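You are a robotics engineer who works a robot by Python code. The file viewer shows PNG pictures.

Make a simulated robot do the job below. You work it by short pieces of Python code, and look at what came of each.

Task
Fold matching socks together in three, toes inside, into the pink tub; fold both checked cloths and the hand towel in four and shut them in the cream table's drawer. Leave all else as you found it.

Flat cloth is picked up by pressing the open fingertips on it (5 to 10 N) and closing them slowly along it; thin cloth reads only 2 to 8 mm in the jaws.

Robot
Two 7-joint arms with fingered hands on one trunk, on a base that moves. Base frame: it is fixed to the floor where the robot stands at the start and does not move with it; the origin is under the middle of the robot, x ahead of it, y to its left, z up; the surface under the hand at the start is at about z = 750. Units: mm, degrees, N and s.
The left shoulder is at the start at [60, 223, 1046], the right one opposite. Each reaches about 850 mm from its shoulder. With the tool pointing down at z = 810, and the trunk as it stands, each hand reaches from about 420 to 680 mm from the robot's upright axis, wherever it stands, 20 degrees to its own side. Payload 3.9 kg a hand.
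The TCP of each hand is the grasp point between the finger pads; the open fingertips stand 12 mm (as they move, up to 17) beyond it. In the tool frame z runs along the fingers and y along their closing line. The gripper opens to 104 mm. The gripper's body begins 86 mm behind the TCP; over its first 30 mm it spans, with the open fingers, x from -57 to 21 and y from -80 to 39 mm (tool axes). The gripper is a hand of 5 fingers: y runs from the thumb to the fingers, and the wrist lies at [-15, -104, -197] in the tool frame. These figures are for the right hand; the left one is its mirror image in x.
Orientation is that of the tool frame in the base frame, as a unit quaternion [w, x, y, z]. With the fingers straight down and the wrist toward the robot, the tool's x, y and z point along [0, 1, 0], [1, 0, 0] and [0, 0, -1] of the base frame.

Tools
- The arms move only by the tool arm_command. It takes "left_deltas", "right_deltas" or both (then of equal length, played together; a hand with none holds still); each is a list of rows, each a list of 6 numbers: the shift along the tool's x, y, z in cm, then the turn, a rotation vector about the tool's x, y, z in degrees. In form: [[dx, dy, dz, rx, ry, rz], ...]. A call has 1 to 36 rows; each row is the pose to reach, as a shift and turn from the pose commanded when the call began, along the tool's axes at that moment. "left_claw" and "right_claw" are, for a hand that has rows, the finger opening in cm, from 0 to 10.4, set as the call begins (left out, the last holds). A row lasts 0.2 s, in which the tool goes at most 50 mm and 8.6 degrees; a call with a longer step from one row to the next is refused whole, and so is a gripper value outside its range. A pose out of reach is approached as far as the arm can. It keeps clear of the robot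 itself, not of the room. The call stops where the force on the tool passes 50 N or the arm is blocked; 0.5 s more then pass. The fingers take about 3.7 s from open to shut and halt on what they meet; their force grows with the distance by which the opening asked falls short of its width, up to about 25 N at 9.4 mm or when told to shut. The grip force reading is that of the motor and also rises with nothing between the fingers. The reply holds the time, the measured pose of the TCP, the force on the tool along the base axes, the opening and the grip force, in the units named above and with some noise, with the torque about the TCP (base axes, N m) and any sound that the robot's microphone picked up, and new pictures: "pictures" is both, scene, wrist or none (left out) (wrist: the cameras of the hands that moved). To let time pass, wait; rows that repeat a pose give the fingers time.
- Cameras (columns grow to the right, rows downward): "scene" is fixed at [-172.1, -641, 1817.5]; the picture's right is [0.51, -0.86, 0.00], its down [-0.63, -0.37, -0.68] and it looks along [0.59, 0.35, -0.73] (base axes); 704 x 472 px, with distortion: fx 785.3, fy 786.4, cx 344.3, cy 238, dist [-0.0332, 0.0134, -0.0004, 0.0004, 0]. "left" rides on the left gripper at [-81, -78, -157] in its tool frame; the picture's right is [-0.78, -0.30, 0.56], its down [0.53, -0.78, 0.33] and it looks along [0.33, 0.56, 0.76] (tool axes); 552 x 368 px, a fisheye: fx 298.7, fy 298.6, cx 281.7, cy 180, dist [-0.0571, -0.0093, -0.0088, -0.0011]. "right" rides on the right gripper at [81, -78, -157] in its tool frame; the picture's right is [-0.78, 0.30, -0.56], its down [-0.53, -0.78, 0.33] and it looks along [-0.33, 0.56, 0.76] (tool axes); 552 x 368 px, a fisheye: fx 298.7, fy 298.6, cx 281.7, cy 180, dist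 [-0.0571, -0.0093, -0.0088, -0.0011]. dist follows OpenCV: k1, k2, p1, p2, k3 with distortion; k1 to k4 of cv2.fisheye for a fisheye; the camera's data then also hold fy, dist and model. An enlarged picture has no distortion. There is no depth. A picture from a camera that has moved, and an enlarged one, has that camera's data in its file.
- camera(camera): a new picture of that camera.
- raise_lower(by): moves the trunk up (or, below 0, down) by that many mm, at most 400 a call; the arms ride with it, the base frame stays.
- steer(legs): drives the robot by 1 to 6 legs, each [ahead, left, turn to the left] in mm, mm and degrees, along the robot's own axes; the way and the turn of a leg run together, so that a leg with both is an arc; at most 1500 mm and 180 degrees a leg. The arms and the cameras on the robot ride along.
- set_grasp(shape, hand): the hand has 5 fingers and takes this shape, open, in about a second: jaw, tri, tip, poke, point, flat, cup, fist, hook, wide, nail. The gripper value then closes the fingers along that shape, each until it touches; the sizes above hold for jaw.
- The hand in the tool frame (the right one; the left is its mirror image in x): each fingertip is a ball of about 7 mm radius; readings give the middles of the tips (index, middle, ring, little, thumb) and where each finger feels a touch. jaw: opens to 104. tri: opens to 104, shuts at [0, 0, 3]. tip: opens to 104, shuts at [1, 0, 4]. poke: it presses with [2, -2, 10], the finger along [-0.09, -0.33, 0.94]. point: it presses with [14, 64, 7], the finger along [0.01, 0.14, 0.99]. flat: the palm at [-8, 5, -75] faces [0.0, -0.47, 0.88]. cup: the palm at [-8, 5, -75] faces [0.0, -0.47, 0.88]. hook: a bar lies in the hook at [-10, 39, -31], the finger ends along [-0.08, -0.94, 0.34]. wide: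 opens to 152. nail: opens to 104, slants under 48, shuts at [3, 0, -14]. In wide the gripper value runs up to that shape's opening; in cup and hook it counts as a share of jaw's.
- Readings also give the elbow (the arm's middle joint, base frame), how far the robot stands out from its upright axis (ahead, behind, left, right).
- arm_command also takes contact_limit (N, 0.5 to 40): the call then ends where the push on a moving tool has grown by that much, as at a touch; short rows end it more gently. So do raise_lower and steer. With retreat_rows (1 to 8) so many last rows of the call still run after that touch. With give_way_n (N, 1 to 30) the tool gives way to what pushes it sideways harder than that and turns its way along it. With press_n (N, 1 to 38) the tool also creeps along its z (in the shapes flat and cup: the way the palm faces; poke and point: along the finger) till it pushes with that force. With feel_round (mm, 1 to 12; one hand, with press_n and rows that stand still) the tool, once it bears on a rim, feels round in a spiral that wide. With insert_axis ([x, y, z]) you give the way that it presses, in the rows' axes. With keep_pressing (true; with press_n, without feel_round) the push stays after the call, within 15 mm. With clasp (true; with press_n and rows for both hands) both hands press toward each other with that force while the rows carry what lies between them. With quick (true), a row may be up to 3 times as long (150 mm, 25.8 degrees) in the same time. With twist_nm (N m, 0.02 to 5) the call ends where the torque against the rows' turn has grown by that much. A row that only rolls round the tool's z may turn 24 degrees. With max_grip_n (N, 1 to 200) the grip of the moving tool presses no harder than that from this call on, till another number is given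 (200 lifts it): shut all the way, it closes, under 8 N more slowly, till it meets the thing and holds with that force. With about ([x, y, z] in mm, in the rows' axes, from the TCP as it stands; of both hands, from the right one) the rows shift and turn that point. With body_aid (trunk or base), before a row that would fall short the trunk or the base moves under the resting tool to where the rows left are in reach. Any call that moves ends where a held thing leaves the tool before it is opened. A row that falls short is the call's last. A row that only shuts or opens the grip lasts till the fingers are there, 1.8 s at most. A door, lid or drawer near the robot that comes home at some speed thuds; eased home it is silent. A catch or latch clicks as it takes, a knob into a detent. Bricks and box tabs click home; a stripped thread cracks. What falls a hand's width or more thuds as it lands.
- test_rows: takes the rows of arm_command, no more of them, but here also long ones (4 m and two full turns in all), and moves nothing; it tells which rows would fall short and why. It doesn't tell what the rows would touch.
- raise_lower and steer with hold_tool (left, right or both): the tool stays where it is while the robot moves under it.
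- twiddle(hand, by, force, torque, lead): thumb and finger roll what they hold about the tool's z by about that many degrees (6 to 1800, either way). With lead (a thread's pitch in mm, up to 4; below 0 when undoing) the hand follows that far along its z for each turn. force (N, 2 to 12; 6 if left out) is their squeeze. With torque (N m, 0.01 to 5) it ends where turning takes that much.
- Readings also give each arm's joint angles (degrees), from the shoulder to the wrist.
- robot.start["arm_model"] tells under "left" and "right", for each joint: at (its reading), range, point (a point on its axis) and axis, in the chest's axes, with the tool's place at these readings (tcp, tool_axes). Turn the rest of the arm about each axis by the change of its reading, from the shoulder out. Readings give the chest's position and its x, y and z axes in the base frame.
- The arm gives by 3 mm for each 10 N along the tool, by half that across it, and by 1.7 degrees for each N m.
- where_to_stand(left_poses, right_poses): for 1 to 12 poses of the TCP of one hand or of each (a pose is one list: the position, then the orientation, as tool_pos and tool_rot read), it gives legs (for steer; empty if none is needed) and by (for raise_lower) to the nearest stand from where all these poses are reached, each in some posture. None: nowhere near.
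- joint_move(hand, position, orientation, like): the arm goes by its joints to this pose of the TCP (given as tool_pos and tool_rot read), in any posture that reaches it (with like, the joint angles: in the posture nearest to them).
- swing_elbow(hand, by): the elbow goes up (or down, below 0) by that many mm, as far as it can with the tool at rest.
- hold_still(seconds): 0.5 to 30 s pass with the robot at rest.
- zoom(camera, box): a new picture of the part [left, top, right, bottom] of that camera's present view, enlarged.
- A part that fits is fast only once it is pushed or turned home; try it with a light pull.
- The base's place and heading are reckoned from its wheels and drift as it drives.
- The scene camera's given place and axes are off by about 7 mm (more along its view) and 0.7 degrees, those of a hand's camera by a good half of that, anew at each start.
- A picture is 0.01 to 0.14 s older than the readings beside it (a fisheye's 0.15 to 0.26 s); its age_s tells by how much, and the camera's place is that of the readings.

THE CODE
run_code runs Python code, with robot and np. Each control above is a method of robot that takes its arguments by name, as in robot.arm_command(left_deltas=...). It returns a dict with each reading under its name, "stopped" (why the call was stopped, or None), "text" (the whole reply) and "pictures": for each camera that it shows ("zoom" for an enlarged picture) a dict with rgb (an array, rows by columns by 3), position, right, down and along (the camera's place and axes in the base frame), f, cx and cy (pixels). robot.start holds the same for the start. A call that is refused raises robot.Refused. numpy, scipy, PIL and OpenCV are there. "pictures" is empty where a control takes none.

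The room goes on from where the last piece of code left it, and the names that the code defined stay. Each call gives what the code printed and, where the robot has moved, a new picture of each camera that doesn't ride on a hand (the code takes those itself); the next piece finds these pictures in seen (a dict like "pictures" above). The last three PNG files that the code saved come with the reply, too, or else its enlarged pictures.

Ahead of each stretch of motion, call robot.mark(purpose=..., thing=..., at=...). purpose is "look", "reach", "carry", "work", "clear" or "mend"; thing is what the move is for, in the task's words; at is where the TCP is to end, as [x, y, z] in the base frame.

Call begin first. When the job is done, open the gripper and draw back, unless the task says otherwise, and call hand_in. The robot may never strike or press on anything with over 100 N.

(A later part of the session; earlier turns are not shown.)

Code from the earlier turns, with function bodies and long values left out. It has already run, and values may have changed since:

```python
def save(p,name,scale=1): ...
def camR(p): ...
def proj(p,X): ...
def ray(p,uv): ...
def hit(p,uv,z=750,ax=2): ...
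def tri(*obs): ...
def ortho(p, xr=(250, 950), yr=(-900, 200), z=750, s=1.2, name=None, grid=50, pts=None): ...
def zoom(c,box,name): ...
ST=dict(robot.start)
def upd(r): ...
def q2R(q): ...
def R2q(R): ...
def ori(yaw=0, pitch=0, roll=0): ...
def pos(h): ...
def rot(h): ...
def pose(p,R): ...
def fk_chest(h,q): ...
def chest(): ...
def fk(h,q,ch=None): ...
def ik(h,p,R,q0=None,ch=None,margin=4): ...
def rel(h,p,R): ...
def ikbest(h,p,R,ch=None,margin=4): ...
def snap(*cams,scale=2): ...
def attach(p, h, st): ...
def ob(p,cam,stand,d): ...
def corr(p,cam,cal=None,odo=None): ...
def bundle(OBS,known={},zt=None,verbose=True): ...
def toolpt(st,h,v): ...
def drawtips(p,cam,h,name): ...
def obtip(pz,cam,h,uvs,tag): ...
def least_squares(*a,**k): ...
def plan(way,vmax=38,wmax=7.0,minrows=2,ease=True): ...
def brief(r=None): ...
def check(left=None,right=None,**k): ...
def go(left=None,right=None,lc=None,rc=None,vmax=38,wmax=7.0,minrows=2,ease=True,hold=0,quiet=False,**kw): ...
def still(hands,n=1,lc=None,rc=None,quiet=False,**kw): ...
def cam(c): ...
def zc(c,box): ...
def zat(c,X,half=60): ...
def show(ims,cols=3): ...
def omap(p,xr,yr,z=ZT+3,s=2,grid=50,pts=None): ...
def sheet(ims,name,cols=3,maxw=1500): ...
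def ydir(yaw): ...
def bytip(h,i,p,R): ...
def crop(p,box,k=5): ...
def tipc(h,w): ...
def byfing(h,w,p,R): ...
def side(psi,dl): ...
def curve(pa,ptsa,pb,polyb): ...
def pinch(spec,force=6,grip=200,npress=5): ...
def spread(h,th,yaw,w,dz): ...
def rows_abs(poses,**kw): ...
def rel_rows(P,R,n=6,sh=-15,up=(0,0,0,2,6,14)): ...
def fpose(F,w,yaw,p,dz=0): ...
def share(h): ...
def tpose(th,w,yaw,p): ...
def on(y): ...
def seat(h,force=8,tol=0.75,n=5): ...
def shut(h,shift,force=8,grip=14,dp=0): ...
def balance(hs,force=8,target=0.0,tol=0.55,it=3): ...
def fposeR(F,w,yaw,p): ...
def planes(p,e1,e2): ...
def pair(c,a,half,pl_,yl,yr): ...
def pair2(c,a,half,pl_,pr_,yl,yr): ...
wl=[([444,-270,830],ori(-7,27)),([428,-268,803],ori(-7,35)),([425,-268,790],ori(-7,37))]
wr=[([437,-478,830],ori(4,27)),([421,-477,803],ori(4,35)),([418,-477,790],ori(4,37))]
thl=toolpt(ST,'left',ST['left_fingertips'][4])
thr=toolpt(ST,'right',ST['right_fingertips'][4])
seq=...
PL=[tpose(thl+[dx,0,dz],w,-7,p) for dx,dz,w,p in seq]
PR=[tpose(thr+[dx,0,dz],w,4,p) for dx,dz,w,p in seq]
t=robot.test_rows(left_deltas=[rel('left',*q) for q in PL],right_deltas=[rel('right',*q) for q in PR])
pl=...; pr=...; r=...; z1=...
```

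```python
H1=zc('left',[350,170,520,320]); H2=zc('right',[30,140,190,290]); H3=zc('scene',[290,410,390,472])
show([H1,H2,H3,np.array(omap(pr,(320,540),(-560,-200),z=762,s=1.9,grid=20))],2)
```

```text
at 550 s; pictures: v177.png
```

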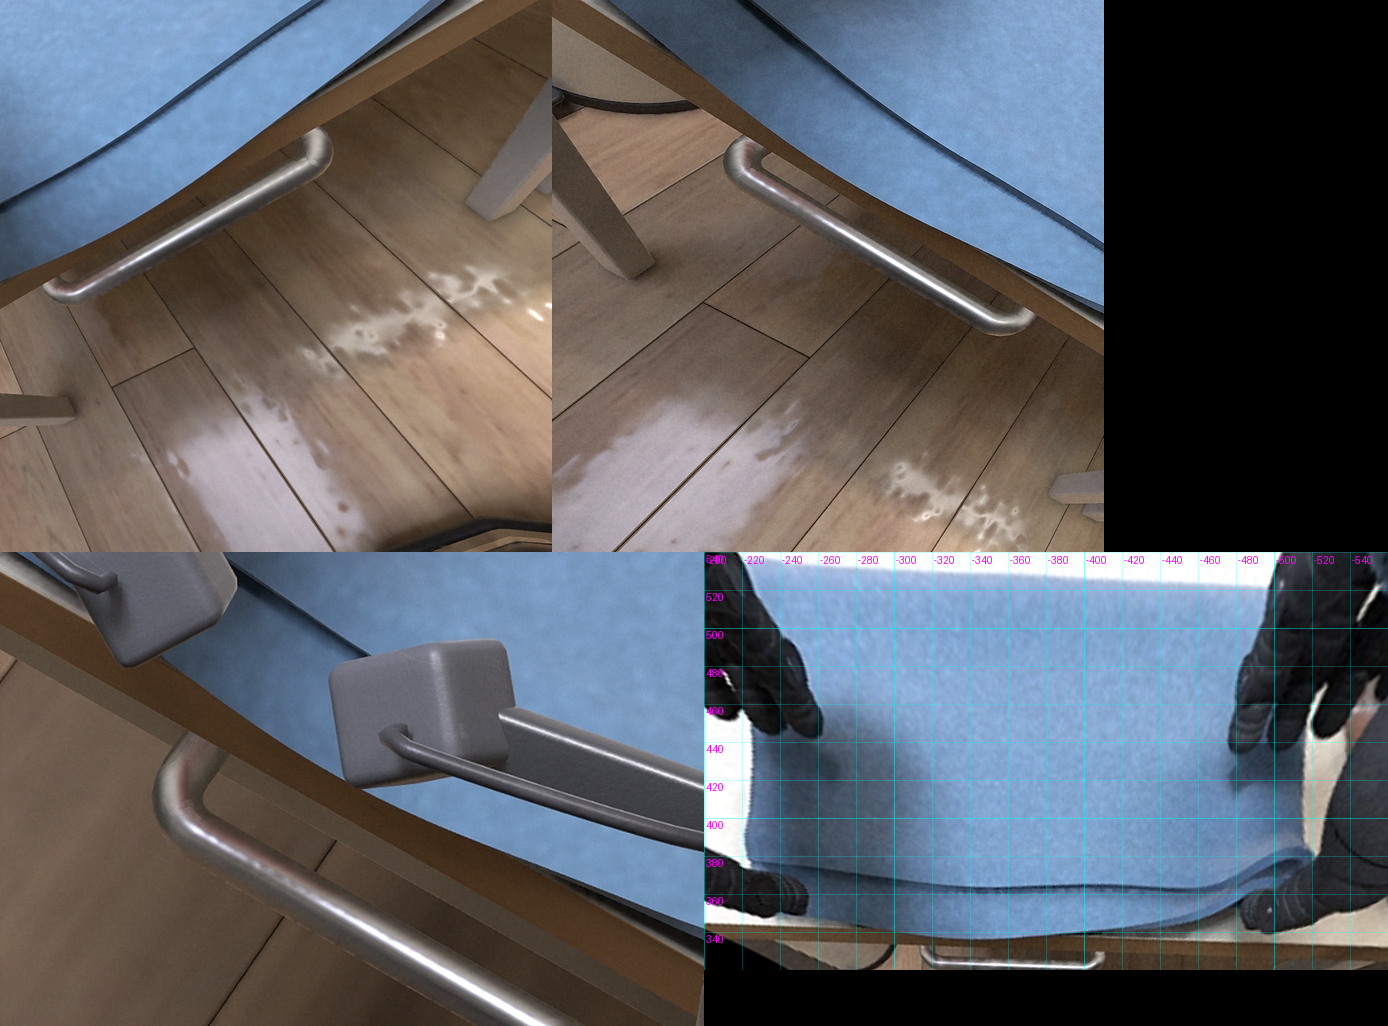

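```python
print(tri((H1,(66,290)),(H2,(191,167)),(H3,(181,262))),tri((H1,(316,160)),(H2,(451,320))))
def axis_xz(obs,y):
    A=[];b=[]
    for p,e in obs:
        n=np.cross(ray(p,e[0])[0],ray(p,e[1])[0]); n/=np.linalg.norm(n); A.append([n[0],n[2]]); b.append(n@p['position']-n[1]*y)
    s=np.linalg.lstsq(np.array(A),np.array(b),rcond=None)[0]; return s.round(1),(np.array(A)@s-b).round(1)
obs=[(H1,[(100,277),(290,174)]),(H2,[(215,187),(430,311)]),(H3,[(215,288),(510,465)])]
for y in (-320,-360,-400): print(y,axis_xz(obs,y))
va,vb=ray(H2,(320,236))[0],ray(H2,(308,259))[0]; print('dia',np.linalg.norm(va-vb)*np.linalg.norm(np.array([335,-360,690])-H2['position']))
print('legs',hit(H1,(70,410),0).round(),hit(H1,(485,212),0).round(),hit(H2,(85,272),0).round())
print(ST['stands out'],ST['trunk travel left (down, up)'],ST['chest position'])
```

```text
(array([ 359.1, -277.8,  651.7]), [2.3, 1.0, 2.3]) (array([ 348.8, -407.9,  670.7]), [1.6, 1.6])
-320 (array([361.4, 634.4]), array([-0.5,  0.6, -0.1]))
-360 (array([361.3, 630.4]), array([-0.9,  1.1, -0.2]))
-400 (array([361.1, 626.4]), array([-1.3,  1.5, -0.2]))
dia 9.800453144328888
legs [398. -51.   0.] [ 377. -659.    0.] [398. -48.   0.]
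[540.0, 420.0, 470.0, 510.0] [-172.0, 220.0] [-75.7, -341.8, 1053.9]
at 550 s; pictures: none, as the robot has not moved
```

```python
def q(R): x,y,z,w=R.as_quat(); return [float(w),float(x),float(y),float(z)]
for pit in (70,80):
    Rg=ori(-1.4,pit)
    print(pit,robot.where_to_stand(right_poses=[[352,-360,675]+q(Rg),[290,-360,690]+q(Rg)])['text'][:300])
# as if the base had gone back by d: shift the poses forward by d
for d in (60,110):
  for pit in (70,80):
    Rg=ori(-1.4,pit)
    print(d,pit,end=' ');check(None,[([385,-470,825],ori(4,12)),([285+d,-410,760],ori(2,50)),([290+d,-360,690],Rg),([352+d,-360,675],Rg)])
```

```text
70 legs: []
by: 0.0
80 legs: []
by: -100.0
60 70 13 rows: every row is in reach
60 80 15 rows: every row is in reach
110 70 13 rows: every row is in reach
110 80 15 rows: every row is in reach
at 550 s; pictures: scene
```

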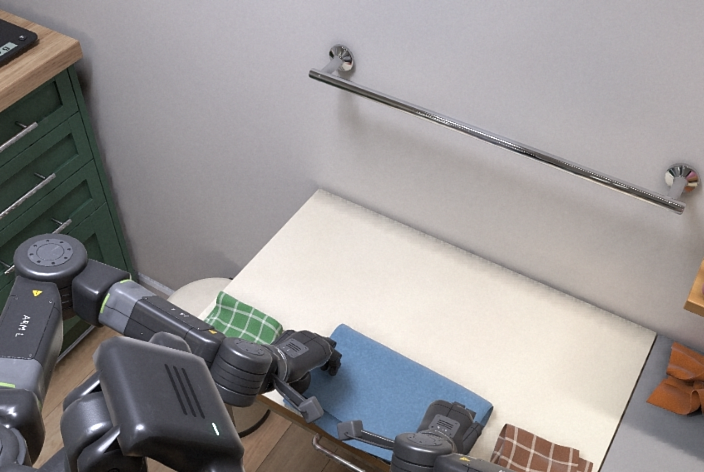

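```python
robot.mark(purpose='clear',thing='hand towel',at=[372,-470,826])
r=go([([378,-255,828],ori(-10,10))],[([372,-470,826],ori(4,12))],vmax=20,quiet=True)
robot.mark(purpose='reach',thing="cream table's drawer handle",at=[283,-358,690])
r=upd(robot.steer(legs=[[-100,0,0]])); brief(r); print(ST['robot x, y, heading'])
Rg=ori(-1.4,76)
wl=[([280,-190,825],ori(-16,18)),([283,-130,820],ori(-22,22))]
wr=[([268,-415,765],ori(2,46)),([283,-358,690],Rg)]
if check(wl,wr):
    r=go(wl,wr,rc=3.2)
    pl=cam('left'); pr=cam('right'); z1=zc('scene',[200,370,400,472]); show([pl,pr,z1],2)
```

```text
left [ 279.8 -253.6  828. ] yaw/pitch/roll [-9.9  9.9 -0.1] F [0.1, 0.7, 0.6] w 56.6 g 0.0 elb [120.0, 87.0, 1018.0]
right [ 273.9 -469.3  825.3] yaw/pitch/roll [ 4.  11.9 -0. ] F [0.0, 0.1, 0.3] w 56.3 g 0.1 elb [104.0, -780.0, 1096.0]
[-196.1, -337.8, -0.5]
12 rows: every row is in reach
left [ 282.4 -130.1  820.5] yaw/pitch/roll [-21.8  22.1  -0.2] F [0.1, 0.7, 1.0] w 56.6 g 0.0 elb [-36.1, 194.0, 1025.0]
right [ 282.4 -358.3  690.2] yaw/pitch/roll [-1.2 76.1 -0.3] F [-0.6, 0.1, 0.4] w 31.4 g 0.0 elb [83.0, -616.0, 811.0]
  > left joints allow a turn about the tool's z of: [20.0, -110.0]
  > right joints allow a turn about the tool's z of: [90.0, -210.0]
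at 557 s; pictures: scene, v178.png
```

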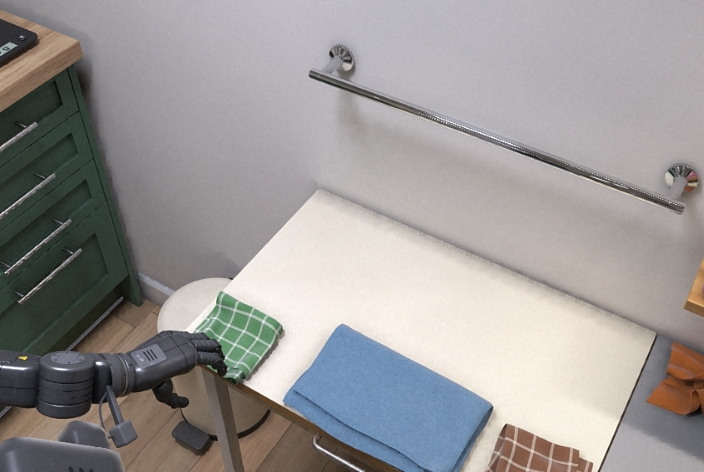

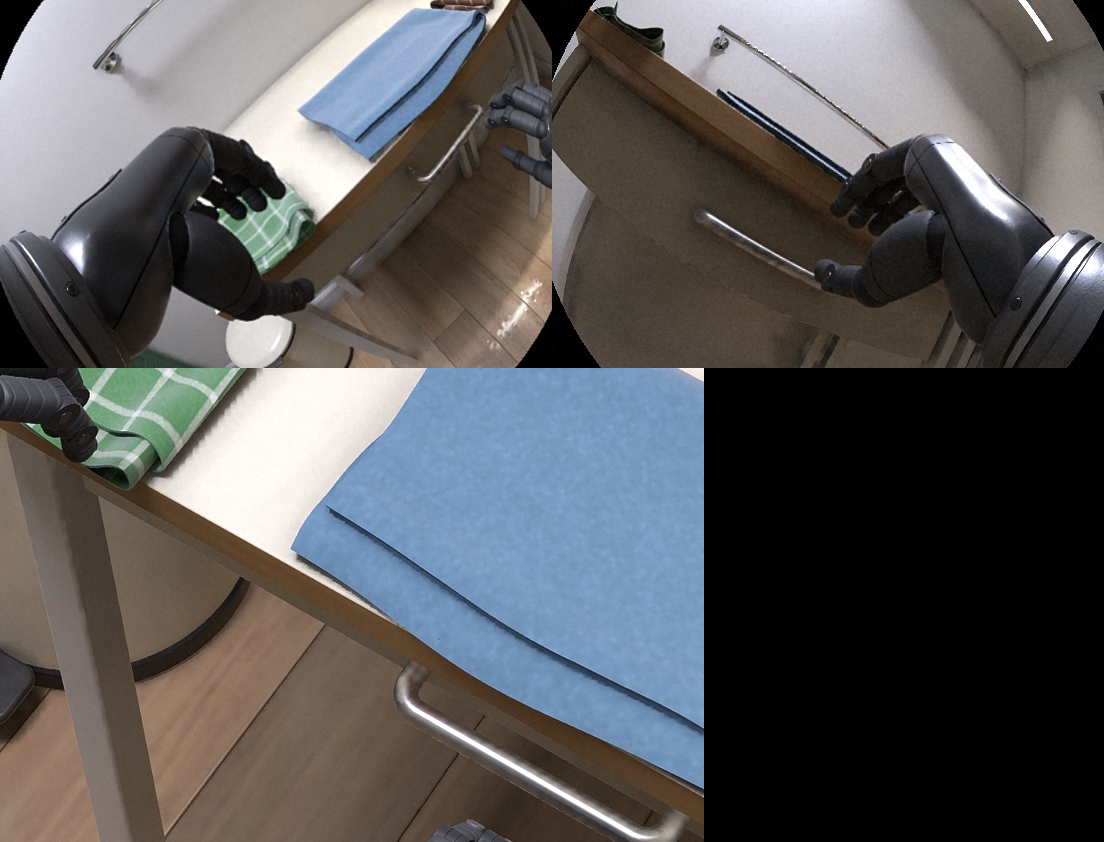

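```python
G1=zc('right',[125,185,285,310]); G2=zc('left',[395,90,505,200]); G3=zc('left',[270,120,470,330])
def boost(p,g=2.2): return np.clip((p['rgb']/255.)**0.7*255*g/1.6,0,255).astype(np.uint8)
show([boost(G1),boost(G2),boost(G3),boost(pr)],2)
```

```text
at 557 s; pictures: v179.png
```

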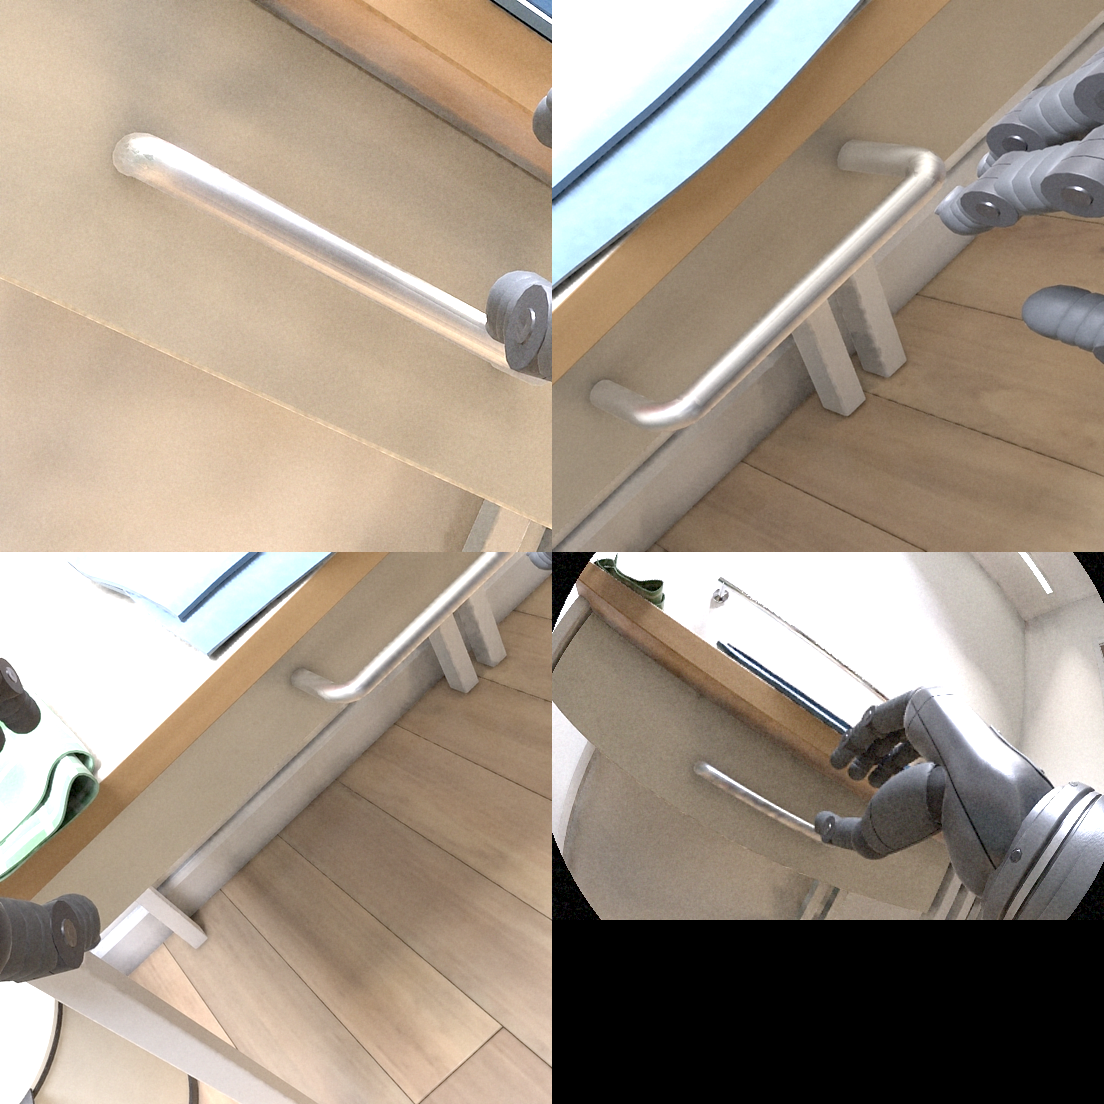

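```python
obs=[(G1,[(200,187),(470,326)]),(G2,[(150,396),(365,185)]),(z1,[(430,717-368),(630,826-368)])]
for y in (-310,-350,-390): print(y,axis_xz(obs,y),axis_xz(obs[:2],y)[0])
s=axis_xz(obs[:2],-350)[0]
print('posts at the front',hit(G2,(48,393),s[1]).round(),hit(G2,(295,157),s[1]).round())
xf=hit(G2,(48,393),s[1])[0]
print('front: lower edge',hit(G1,(270,403),xf,0).round(),'upper edge',hit(G1,(400,92),xf,0).round(),'lower left corner',hit(G3,(152,335),xf,0).round())
print('dia',np.linalg.norm(ray(G1,(320,222))[0]-ray(G1,(301,259))[0])*np.linalg.norm(np.array([s[0],-340,s[1]])-G1['position']))
```

```text
-310 (array([352.1, 660.2]), array([-0.1,  0.4, -0.3])) [352.7 660.1]
-350 (array([351.5, 660.5]), array([-0. ,  0.2, -0.1])) [351.7 660.4]
-390 (array([350.9, 660.7]), array([ 0. , -0.1,  0.1])) [350.8 660.7]
posts at the front [ 390. -277.  660.] [ 385. -416.  660.]
front: lower edge [ 390. -353.  614.] upper edge [ 390. -340.  721.] lower left corner [ 390. -119.  620.]
dia 11.31489324931775
at 557 s; pictures: none, as the robot has not moved
```

```python
wr=[([318,-348,669.5],Rg),([356.5,-344,659.3],Rg)]
if check(None,wr,vmax=16):
    robot.mark(purpose='reach',thing="cream table's drawer handle",at=[356,-344,659])
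    r=go(None,wr[:1],vmax=20,quiet=True)
    r=go(None,wr[1:],vmax=12,contact_limit=6)
    if not r['stopped']:
        r=still(['right'],7,rc=0,max_grip_n=200)
        print(ST['right_fingertips'])
    show([boost(zat('right',pos('right'),80)),boost(zat('left',pos('right'),50))],2)
```

```text
8 rows: every row is in reach
left [ 282.5 -130.1  820.6] yaw/pitch/roll [-21.8  22.1  -0.2] F [-0.1, 0.7, 0.9] w 56.6 g 0.0 elb [-36.1, 194.0, 1025.0]
right [ 356.8 -344.   659.3] yaw/pitch/roll [-1.2 76.1 -0.3] F [-0.6, 0.4, 0.3] w 31.4 g 0.1 elb [64.0, -584.0, 790.0]
  > right joints allow a turn about the tool's z of: [70.0, -310.0]
left [ 282.7 -129.8  820.3] yaw/pitch/roll [-21.8  22.1  -0.3] F [0.0, 0.9, 0.9] w 56.6 g 0.1 elb [-36.0, 195.0, 1025.0]
right [ 360.2 -345.2  658.9] yaw/pitch/roll [ 0.9 76.  -2.9] F [6.5, 0.8, 0.4] w 0.6 g 25.1 elb [65.0, -583.0, 790.0]
  > left_mean force: [0.03, 0.73, 0.93]
  > right_mean force: [2.73, -0.08, 1.1]
  > right joints allow a turn about the tool's z of: [70.0, -310.0]
[[5.4, 6.0, 2.7], [-12.2, 5.1, 3.8], [-27.2, 8.8, -0.4], [-42.1, 6.7, -11.8], [1.5, -8.7, 2.3]]
at 563 s; pictures: scene, v180.png
```

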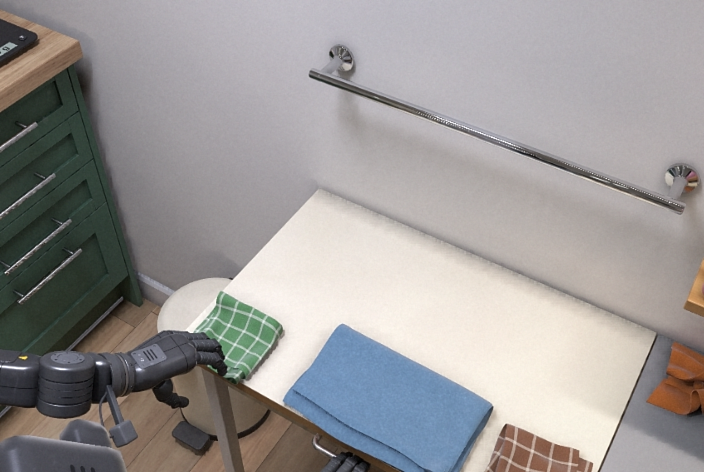

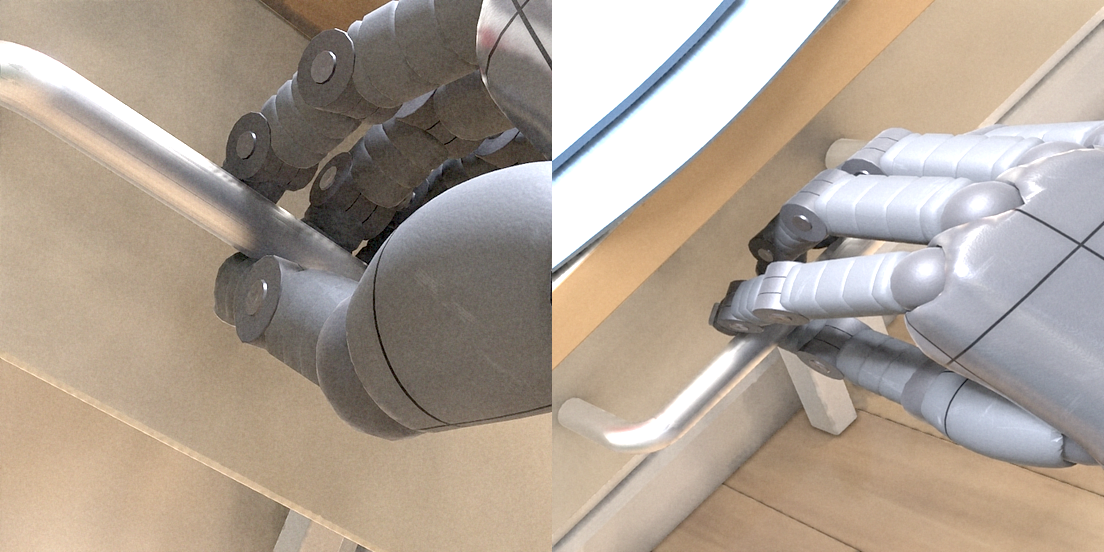

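```python
P=pos('right').copy(); R=rot('right'); u=np.array([-1,0.024,0])
for D in (100,130,160,200):
    print(D,end=' '); ok=check(None,[(P+u*D,R)],vmax=20)
robot.mark(purpose='work',thing="cream table's drawer: pull open",at=[float(v) for v in P+u*100])
r=go(None,[(P+u*100,R)],vmax=10,contact_limit=32); print(r['text'][-300:])
show([cam('left'),cam('right')],2)
```

```text
100 8 rows: every row is in reach
130 9 rows: every row is in reach
160 11 rows: every row is in reach
200 13 rows: every row is in reach
left [ 283.  -129.8  820.2] yaw/pitch/roll [-21.8  22.1  -0.3] F [0.2, 0.6, 0.8] w 56.6 g 0.1 elb [-36.0, 194.0, 1025.0]
right [ 264.2 -342.9  657.6] yaw/pitch/roll [ 1.7 76.  -3.5] F [16.0, 4.4, 0.4] w 1.0 g 25.1 elb [7.0, -613.0, 758.0]
  > right joints allow a turn about the tool's z of: [80.0, -260.0]
about the tool's z of: [80.0, -260.0]
trunk travel left (down, up): [-172.0, 219.0]
robot x, y, heading: [-196.0, -337.8, -0.5]
stands out: [530.0, 420.0, 600.0, 340.0]
chest position: [-173.1, -338.2, 1053.9]
chest axes: [[0.9848, -0.0088, -0.1735], [0.0085, 1.0, -0.0022], [0.1735, 0.0007, 0.9848]]
at 568 s; pictures: scene, v181.png
```

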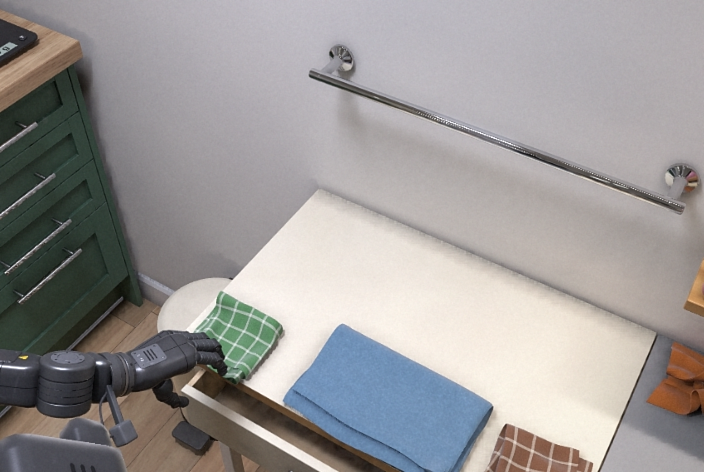

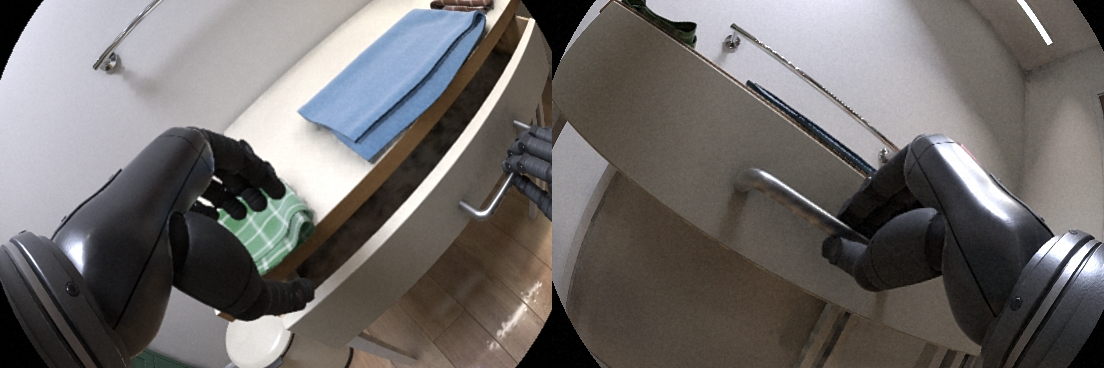

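```python
P=pos('right').copy(); R=rot('right'); u=np.array([-1,0.035,0]); best=0
for D in (120,150,170,190):
    print(D,end=' ')
    if check(None,[(P+u*D,R)],vmax=12): best=D
robot.mark(purpose='work',thing="cream table's drawer: pull open",at=[float(v) for v in P+u*best])
r=go(None,[(P+u*best,R)],vmax=12,contact_limit=16)
pl=cam('left'); show([boost(pl),cam('right')],2)
```

```text
120 13 rows: every row is in reach
150 15 rows: every row is in reach
170 17 rows: every row is in reach
190 18 rows: every row is in reach
left [ 283.  -129.9  820.4] yaw/pitch/roll [-21.8  22.1  -0.3] F [0.5, 0.8, 0.9] w 56.6 g 0.0 elb [-36.0, 194.0, 1025.0]
right [  74.7 -337.2  657.6] yaw/pitch/roll [ 1.7 75.9 -3.4] F [16.1, 5.3, 0.0] w 1.0 g 25.3 elb [-143.0, -626.0, 726.0]
  > right joints allow a turn about the tool's z of: [50.0, -210.0]
at 576 s; pictures: scene, v182.png
```

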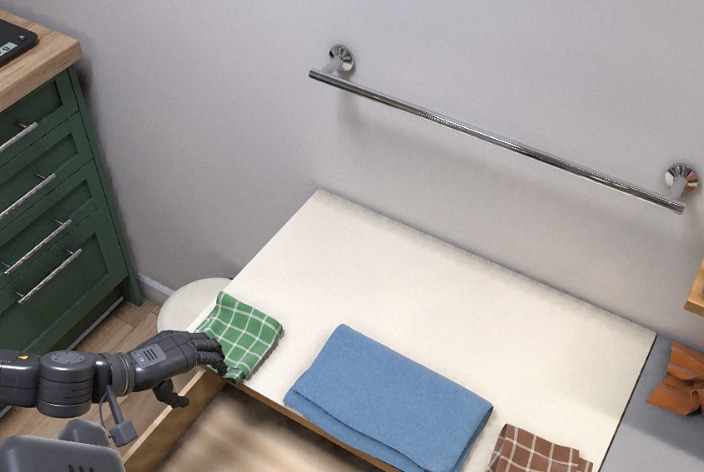

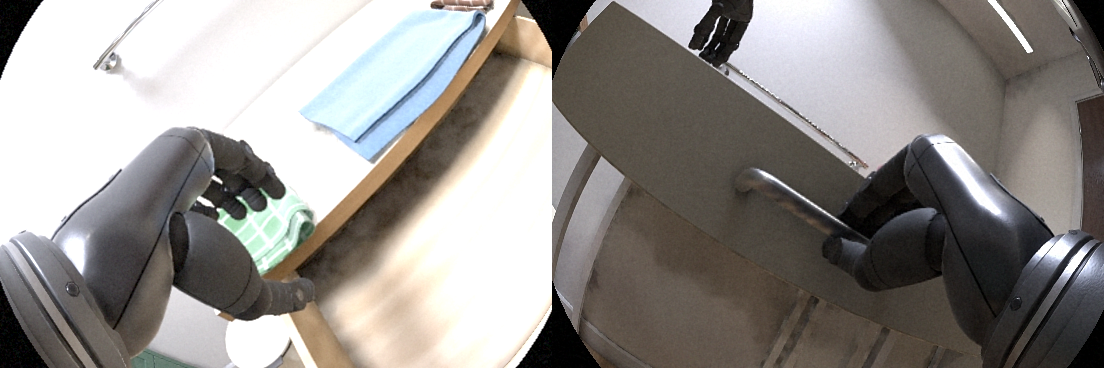

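```python
P=pos('right').copy(); R=rot('right')
wr=[([32,-340,668],R),([30,-375,735],ori(8,64)),([130,-430,835],ori(10,32)),([380,-465,850],ori(7,6)),([488,-476,815],ori(4,0))]
L=pos('left').copy(); RL=rot('left')
wl=[(L+[1,0,0],RL),(L+[3,-1,3],RL),([310,-150,845],ori(-20,18)),([420,-220,850],ori(-12,6)),([500,-268,815],ori(-7,0))]
print(check(wl,wr))
```

```text
20 rows: right hand would fall short: row 4, 5, 6, 7, 8, 9, 10, 11, 12, 13, 14, 15, 16, 17, 18, 19, 20 (row 4: the arm would meet the robot's body; short by 38.0 mm and 7.0 degrees; another posture of the arm reaches the last pose; with body_aid the robot looks for a place from which the rows are in reach)
False
at 576 s; pictures: scene
```

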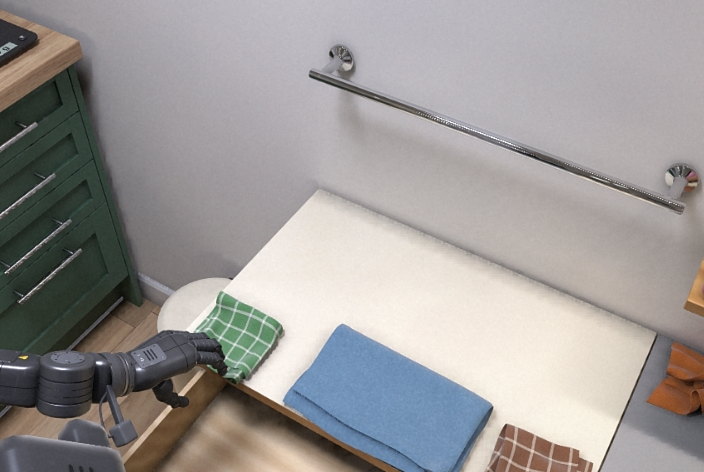

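```python
d=50
def sh_(w): return [(np.array(p,float)+[d,0,0],R_) for p,R_ in w]
for name,w in {'a':[([26,-380,700],ori(15,70)),([45,-440,790],ori(30,50)),([150,-480,850],ori(25,22)),([380,-475,850],ori(9,6)),([488,-476,815],ori(4,0))],
               'b':[([26,-360,710],ori(25,72)),([50,-400,800],ori(45,55)),([170,-440,850],ori(35,25)),([380,-470,850],ori(12,6)),([488,-476,815],ori(4,0))],
               'c':[([26,-420,690],ori(10,70)),([35,-520,770],ori(20,45)),([140,-540,850],ori(20,15)),([380,-490,850],ori(9,6)),([488,-476,815],ori(4,0))]}.items():
    print(name,end=' '); check(None,sh_(w))
```

```text
a 22 rows: right hand would fall short: row 7, 8, 9, 10, 11, 12, 13, 14, 15, 16, 17, 18, 19, 20, 21 (row 7: joint 4 at its end (1 is at the shoulder); short by 5.0 mm and 1.0 degrees; another posture of the arm reaches the last pose; with body_aid the robot looks for a place from which the rows are in reach)
b 23 rows: right hand would fall short: row 9, 10, 11, 12, 13, 14, 15, 16, 17, 18, 19 (row 9: joint 4 at its end (1 is at the shoulder); short by 6.0 mm and 2.0 degrees; another posture of the arm reaches the last pose; with body_aid the robot looks for a place from which the rows are in reach)
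c 22 rows: right hand would fall short: row 7, 8, 9, 10, 11, 12, 13, 14, 15, 16, 17, 18, 19, 20, 21, 22 (row 7: joint 4 at its end (1 is at the shoulder); short by 5.0 mm and 1.0 degrees; another posture of the arm reaches the last pose; with body_aid the robot looks for a place from which the rows are in reach)
at 576 s; pictures: scene
```

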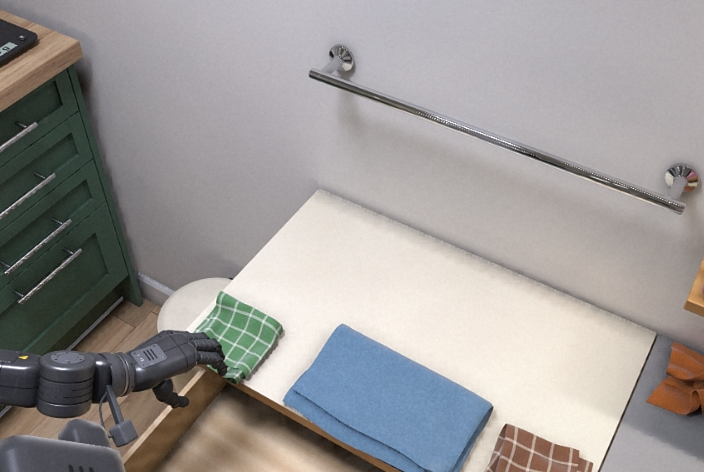

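```python
for d in (50,0):
  for name,w in {'a':[([26,-350,700],ori(2,80)),([50,-370,800],ori(6,84)),([190,-410,855],ori(8,66)),([330,-450,860],ori(8,30)),([488,-476,815],ori(4,0))],
               'b':[([26,-370,700],ori(6,80)),([55,-410,800],ori(12,84)),([190,-440,855],ori(14,66)),([330,-460,860],ori(10,30)),([488,-476,815],ori(4,0))]}.items():
    if d==0: w=[([30,-342,668],R)]+w
    print(d,name,end=' '); check(None,sh_(w))
```

```text
50 a 20 rows: every row is in reach
50 b 20 rows: every row is in reach
0 a 21 rows: right hand would fall short: row 5, 6, 7, 8, 9, 10, 11, 12, 13, 14, 15, 16, 17, 18, 19, 20, 21 (row 5: the arm would meet the robot's body; short by 20.0 mm and 1.0 degrees; another posture of the arm reaches the last pose; with body_aid the robot looks for a place from which the rows are in reach)
0 b 21 rows: right hand would fall short: row 6, 7, 8, 9, 10, 11, 12, 13, 14, 15, 16, 17, 18, 19, 20, 21 (row 6: the arm would meet the robot's body; short by 37.0 mm and 2.0 degrees; another posture of the arm reaches the last pose; with body_aid the robot looks for a place from which the rows are in reach)
at 576 s; pictures: scene
```

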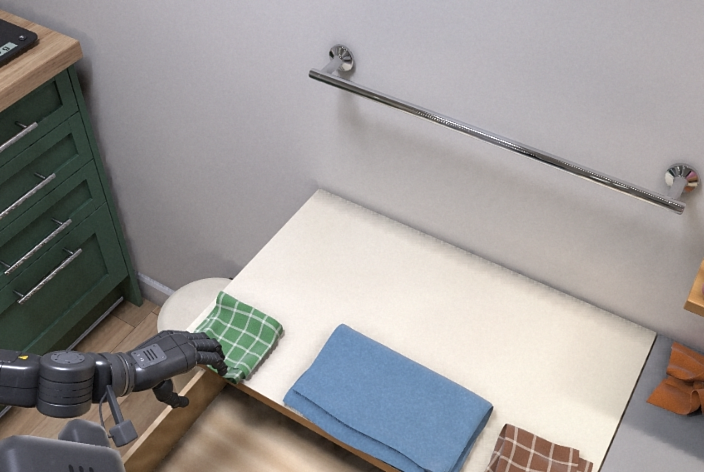

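```python
robot.mark(purpose='clear',thing="cream table's drawer handle",at=[25,-338,658])
r=still(['right'],6,rc=3.4)
r=upd(robot.steer(legs=[[-50,0,0]])); brief(r); print(ST['robot x, y, heading'])
L=pos('left').copy(); RL=rot('left')
wr=[([26,-350,705],ori(2,80)),([50,-370,803],ori(6,84)),([190,-410,860],ori(8,66))]
wl=[(L+[8,-2,4],RL),([280,-140,840],ori(-20,20)),([340,-170,850],ori(-17,15))]
t=robot.test_rows(right_deltas=[rel('right',*w) for w in wr]); print(t['text'])
if check(wl,wr):
    robot.mark(purpose='reach',thing='hand towel, folded',at=[488,-476,815])
    r=go(wl,wr,lc=6.0,rc=6.0)
    show([cam('left'),cam('right')],2)
```

```text
left [ 281.4 -130.1  821.1] yaw/pitch/roll [-21.8  22.2  -0.1] F [0.1, 0.6, 1.2] w 56.6 g 0.1 elb [-36.0, 194.0, 1025.0]
right [  77.7 -337.1  656.2] yaw/pitch/roll [ 7.6 75.6 -9.8] F [-0.5, 0.1, 0.3] w 34.9 g 0.2 elb [-142.0, -626.0, 726.0]
  > left_mean force: [0.08, 0.68, 0.94]
  > right_mean force: [0.42, -0.04, 0.14]
  > right joints allow a turn about the tool's z of: [60.0, -220.0]
left [ 230.9 -129.5  821.7] yaw/pitch/roll [-21.8  22.3  -0.2] F [0.1, 0.7, 0.8] w 56.6 g 0.1 elb [-86.0, 195.0, 1025.0]
right [  27.2 -336.5  656.5] yaw/pitch/roll [ 7.2 75.7 -9.4] F [-0.7, 0.2, 0.2] w 34.9 g 0.1 elb [-192.0, -625.0, 726.0]
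[-245.8, -339.2, -0.6]
every row is in reach
right fingertips at the last pose, as now bent (base frame): [[204.0, -401.0, 879.0], [205.0, -419.0, 880.0], [205.0, -435.0, 881.0], [197.0, -451.0, 888.0], [184.0, -411.0, 835.0]]
11 rows: every row is in reach
left [ 341.4 -170.1  849. ] yaw/pitch/roll [-17.1  15.1  -0.1] F [0.1, 0.7, 0.7] w 61.1 g 0.1 elb [25.0, 135.0, 1041.0]
right [ 191.2 -409.9  858.4] yaw/pitch/roll [ 7.8 65.8  0.1] F [-0.6, 0.3, 0.4] w 58.9 g 0.0 elb [-87.0, -749.0, 798.0]
  > left joints allow a turn about the tool's z of: [30.0, -130.0]
  > right joints allow a turn about the tool's z of: [90.0, -230.0]
at 584 s; pictures: scene, v183.png
```

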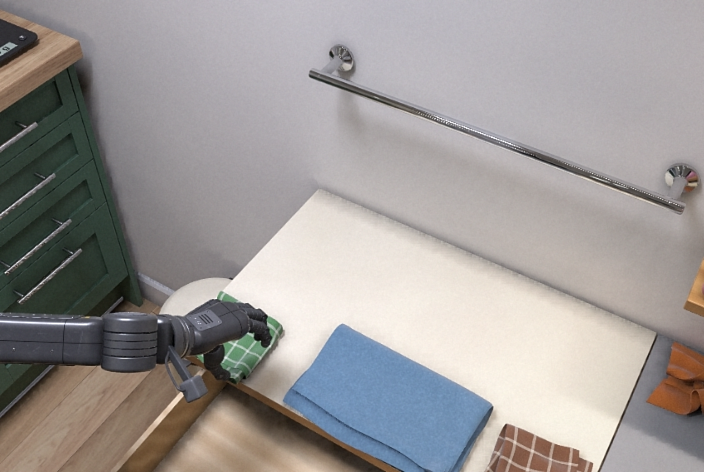

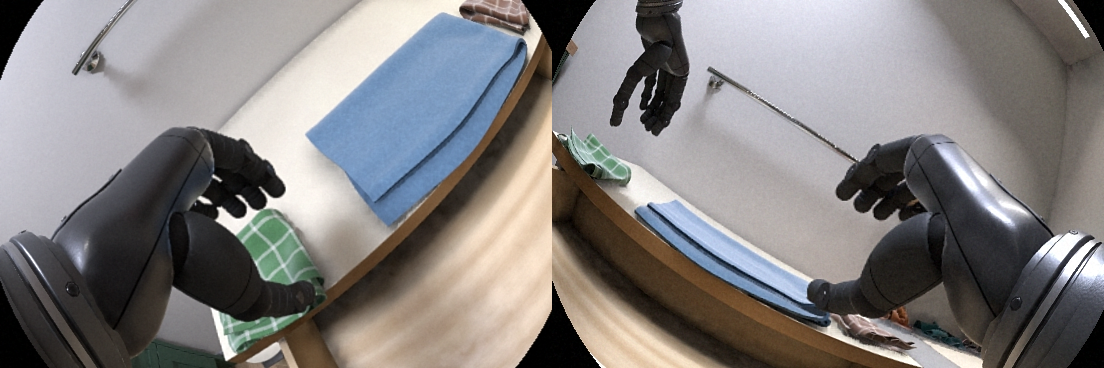

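```python
D1=zc('scene',[100,350,300,472]); D2=zc('left',[240,250,400,368]); D3=zc('right',[0,130,160,330])
show([D1,boost(D2),boost(D3)],3)
wl=[([420,-220,850],ori(-12,8)),([497,-270,812],ori(-7,0))]
wr=[([330,-450,862],ori(8,30)),([485,-476,812],ori(3,0))]
print(check(wl+[([497,-270,765],ori(-7,0))],wr+[([485,-476,765],ori(3,0))]))
if check(wl,wr):
    r=go(wl,wr)
    pl=cam('left'); pr=cam('right')
    tl=[toolpt(ST,'left',t) for t in ST['left_fingertips']]; tr=[toolpt(ST,'right',t) for t in ST['right_fingertips']]
    show([pl,pr,np.array(omap(pl,(400,570),(-540,-200),z=765,s=2,grid=20,pts=tl+tr)),np.array(omap(pr,(400,570),(-540,-200),z=765,s=2,grid=20,pts=tl+tr))],2)
```

```text
13 rows: every row is in reach
True
12 rows: every row is in reach
left [ 498.  -269.4  811.1] yaw/pitch/roll [-7.1 -0.3  0.2] F [0.0, 0.6, 0.3] w 61.1 g 0.0 elb [140.0, -76.0, 1030.0]
right [ 486.  -475.1  813.1] yaw/pitch/roll [ 3.   0.2 -0. ] F [-0.3, 0.2, 0.5] w 58.9 g 0.0 elb [117.0, -637.0, 954.0]
  > left joints allow a turn about the tool's z of: [40.0, -40.0]
  > right joints allow a turn about the tool's z of: [60.0, -50.0]
at 588 s; pictures: scene, v184.png, v185.png
```

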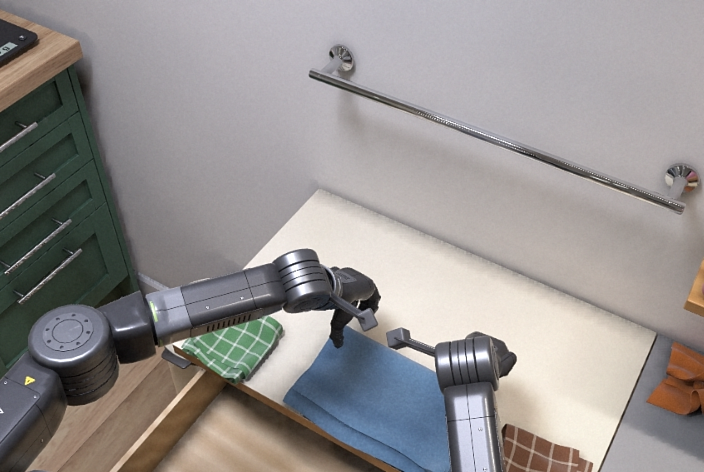

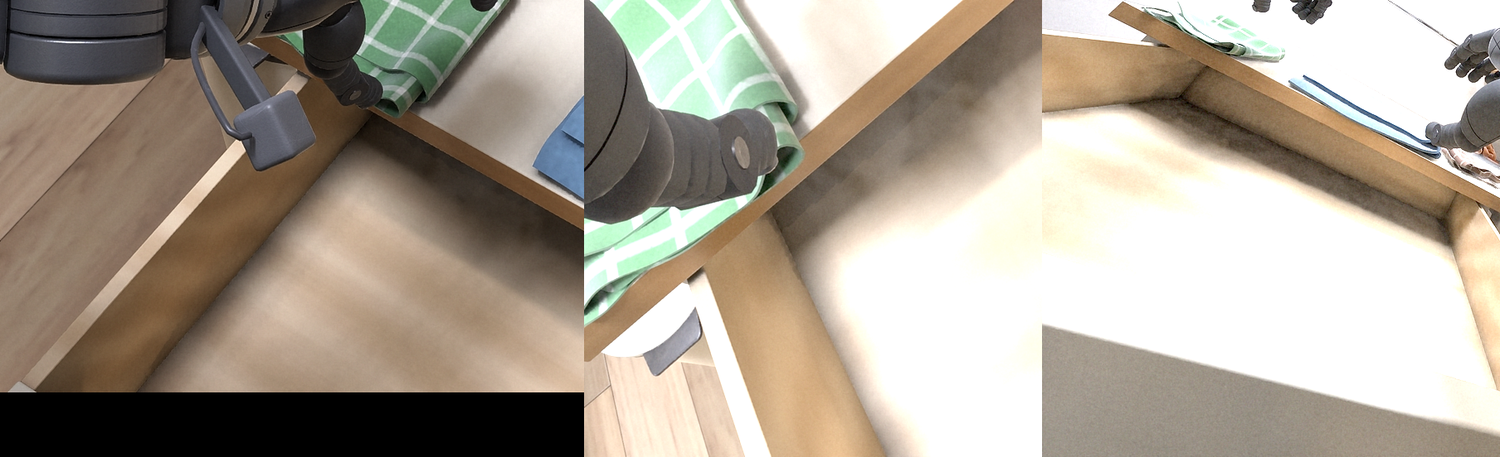

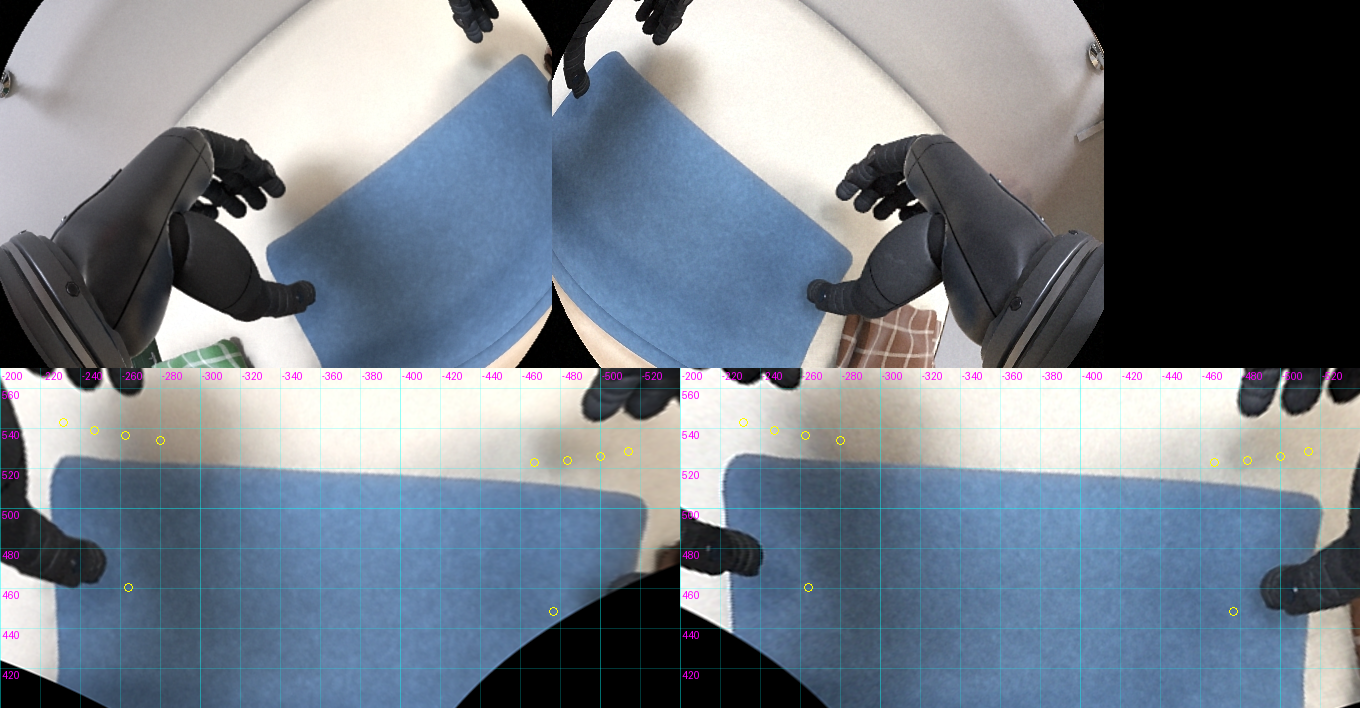

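```python
s=1808/1500
def S(x,y,o=0): return ((x-o)*s,y*s)
def axis_yz(obs,x):
    A=[];b=[]
    for p,e in obs:
        n=np.cross(ray(p,e[0])[0],ray(p,e[1])[0]); n/=np.linalg.norm(n); A.append([n[1],n[2]]); b.append(n@p['position']-n[0]*x)
    r_=np.linalg.lstsq(np.array(A),np.array(b),rcond=None)[0]; return r_.round(1),(np.array(A)@r_-b).round(1)
bot=[(D1,[S(357,133),S(140,385)]),(D2,[S(778,220,584),S(885,455,584)]),(D3,[S(1045,112,1042),S(1180,97,1042)])]
top=[(D1,[S(307,77),S(35,390)]),(D2,[S(705,265,584),S(772,455,584)]),(D3,[S(1045,33,1042),S(1160,46,1042)])]
print('left wall bottom',axis_yz(bot,300),'top',axis_yz(top,300))
zf=axis_yz(bot,300)[0][1]
print('back corners',hit(D3,S(1180,97,1042),zf).round(),hit(D3,S(1447,221,1042),zf).round(),'right wall',hit(D3,S(1480,350,1042),zf).round())
print('front panel top inner edge',hit(D3,S(1045,325,1042),720).round(),hit(D3,S(1490,427,1042),720).round(),hit(D1,S(20,380),720).round())
```

```text
left wall bottom (array([-66.2, 627.4]), array([-0.7,  0.6, -0.1])) top (array([-65.4, 718.9]), array([-1.6,  1.7,  0.1]))
back corners [445. -73. 627.] [ 422. -635.  627.] right wall [ 218. -607.  627.]
front panel top inner edge [ 105. -296.  720.] [  99. -489.  720.] [125. -50. 720.]
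at 588 s; pictures: none, as the robot has not moved
```

```python
wl=[([498,-270,774],ori(-6,-6))]; wr=[([486,-476,774],ori(2,-6))]
if check(wl,wr,vmax=14):
    robot.mark(purpose='reach',thing='hand towel, folded',at=[486,-476,768])
    r=go(wl,wr,vmax=14,quiet=True)
    r=still(['left','right'],4,press_n=5,quiet=True)
    if min(ST['left_wrist_force'][2],ST['right_wrist_force'][2])<3: r=still(['left','right'],2,press_n=5,quiet=True)
    for h in ('left','right'): print(h,pos(h),share(h),np.round([toolpt(ST,h,ST[h+'_fingertips'][i]) for i in (0,1,4)]).tolist())
    show([zat('left',pos('left'),90),zat('right',pos('right'),90)],2)
```

```text
5 rows: every row is in reach
left [ 497.5 -269.6  768. ] (3.1, 'lever along y (mm):', -36.6) [[533.0, -279.0, 760.0], [535.0, -262.0, 760.0], [460.0, -266.0, 769.0]]
right [ 485.2 -476.   767.7] (2.8, 'lever along y (mm):', -28.7) [[521.0, -469.0, 760.0], [522.0, -486.0, 761.0], [447.0, -477.0, 769.0]]
at 592 s; pictures: scene, v186.png
```

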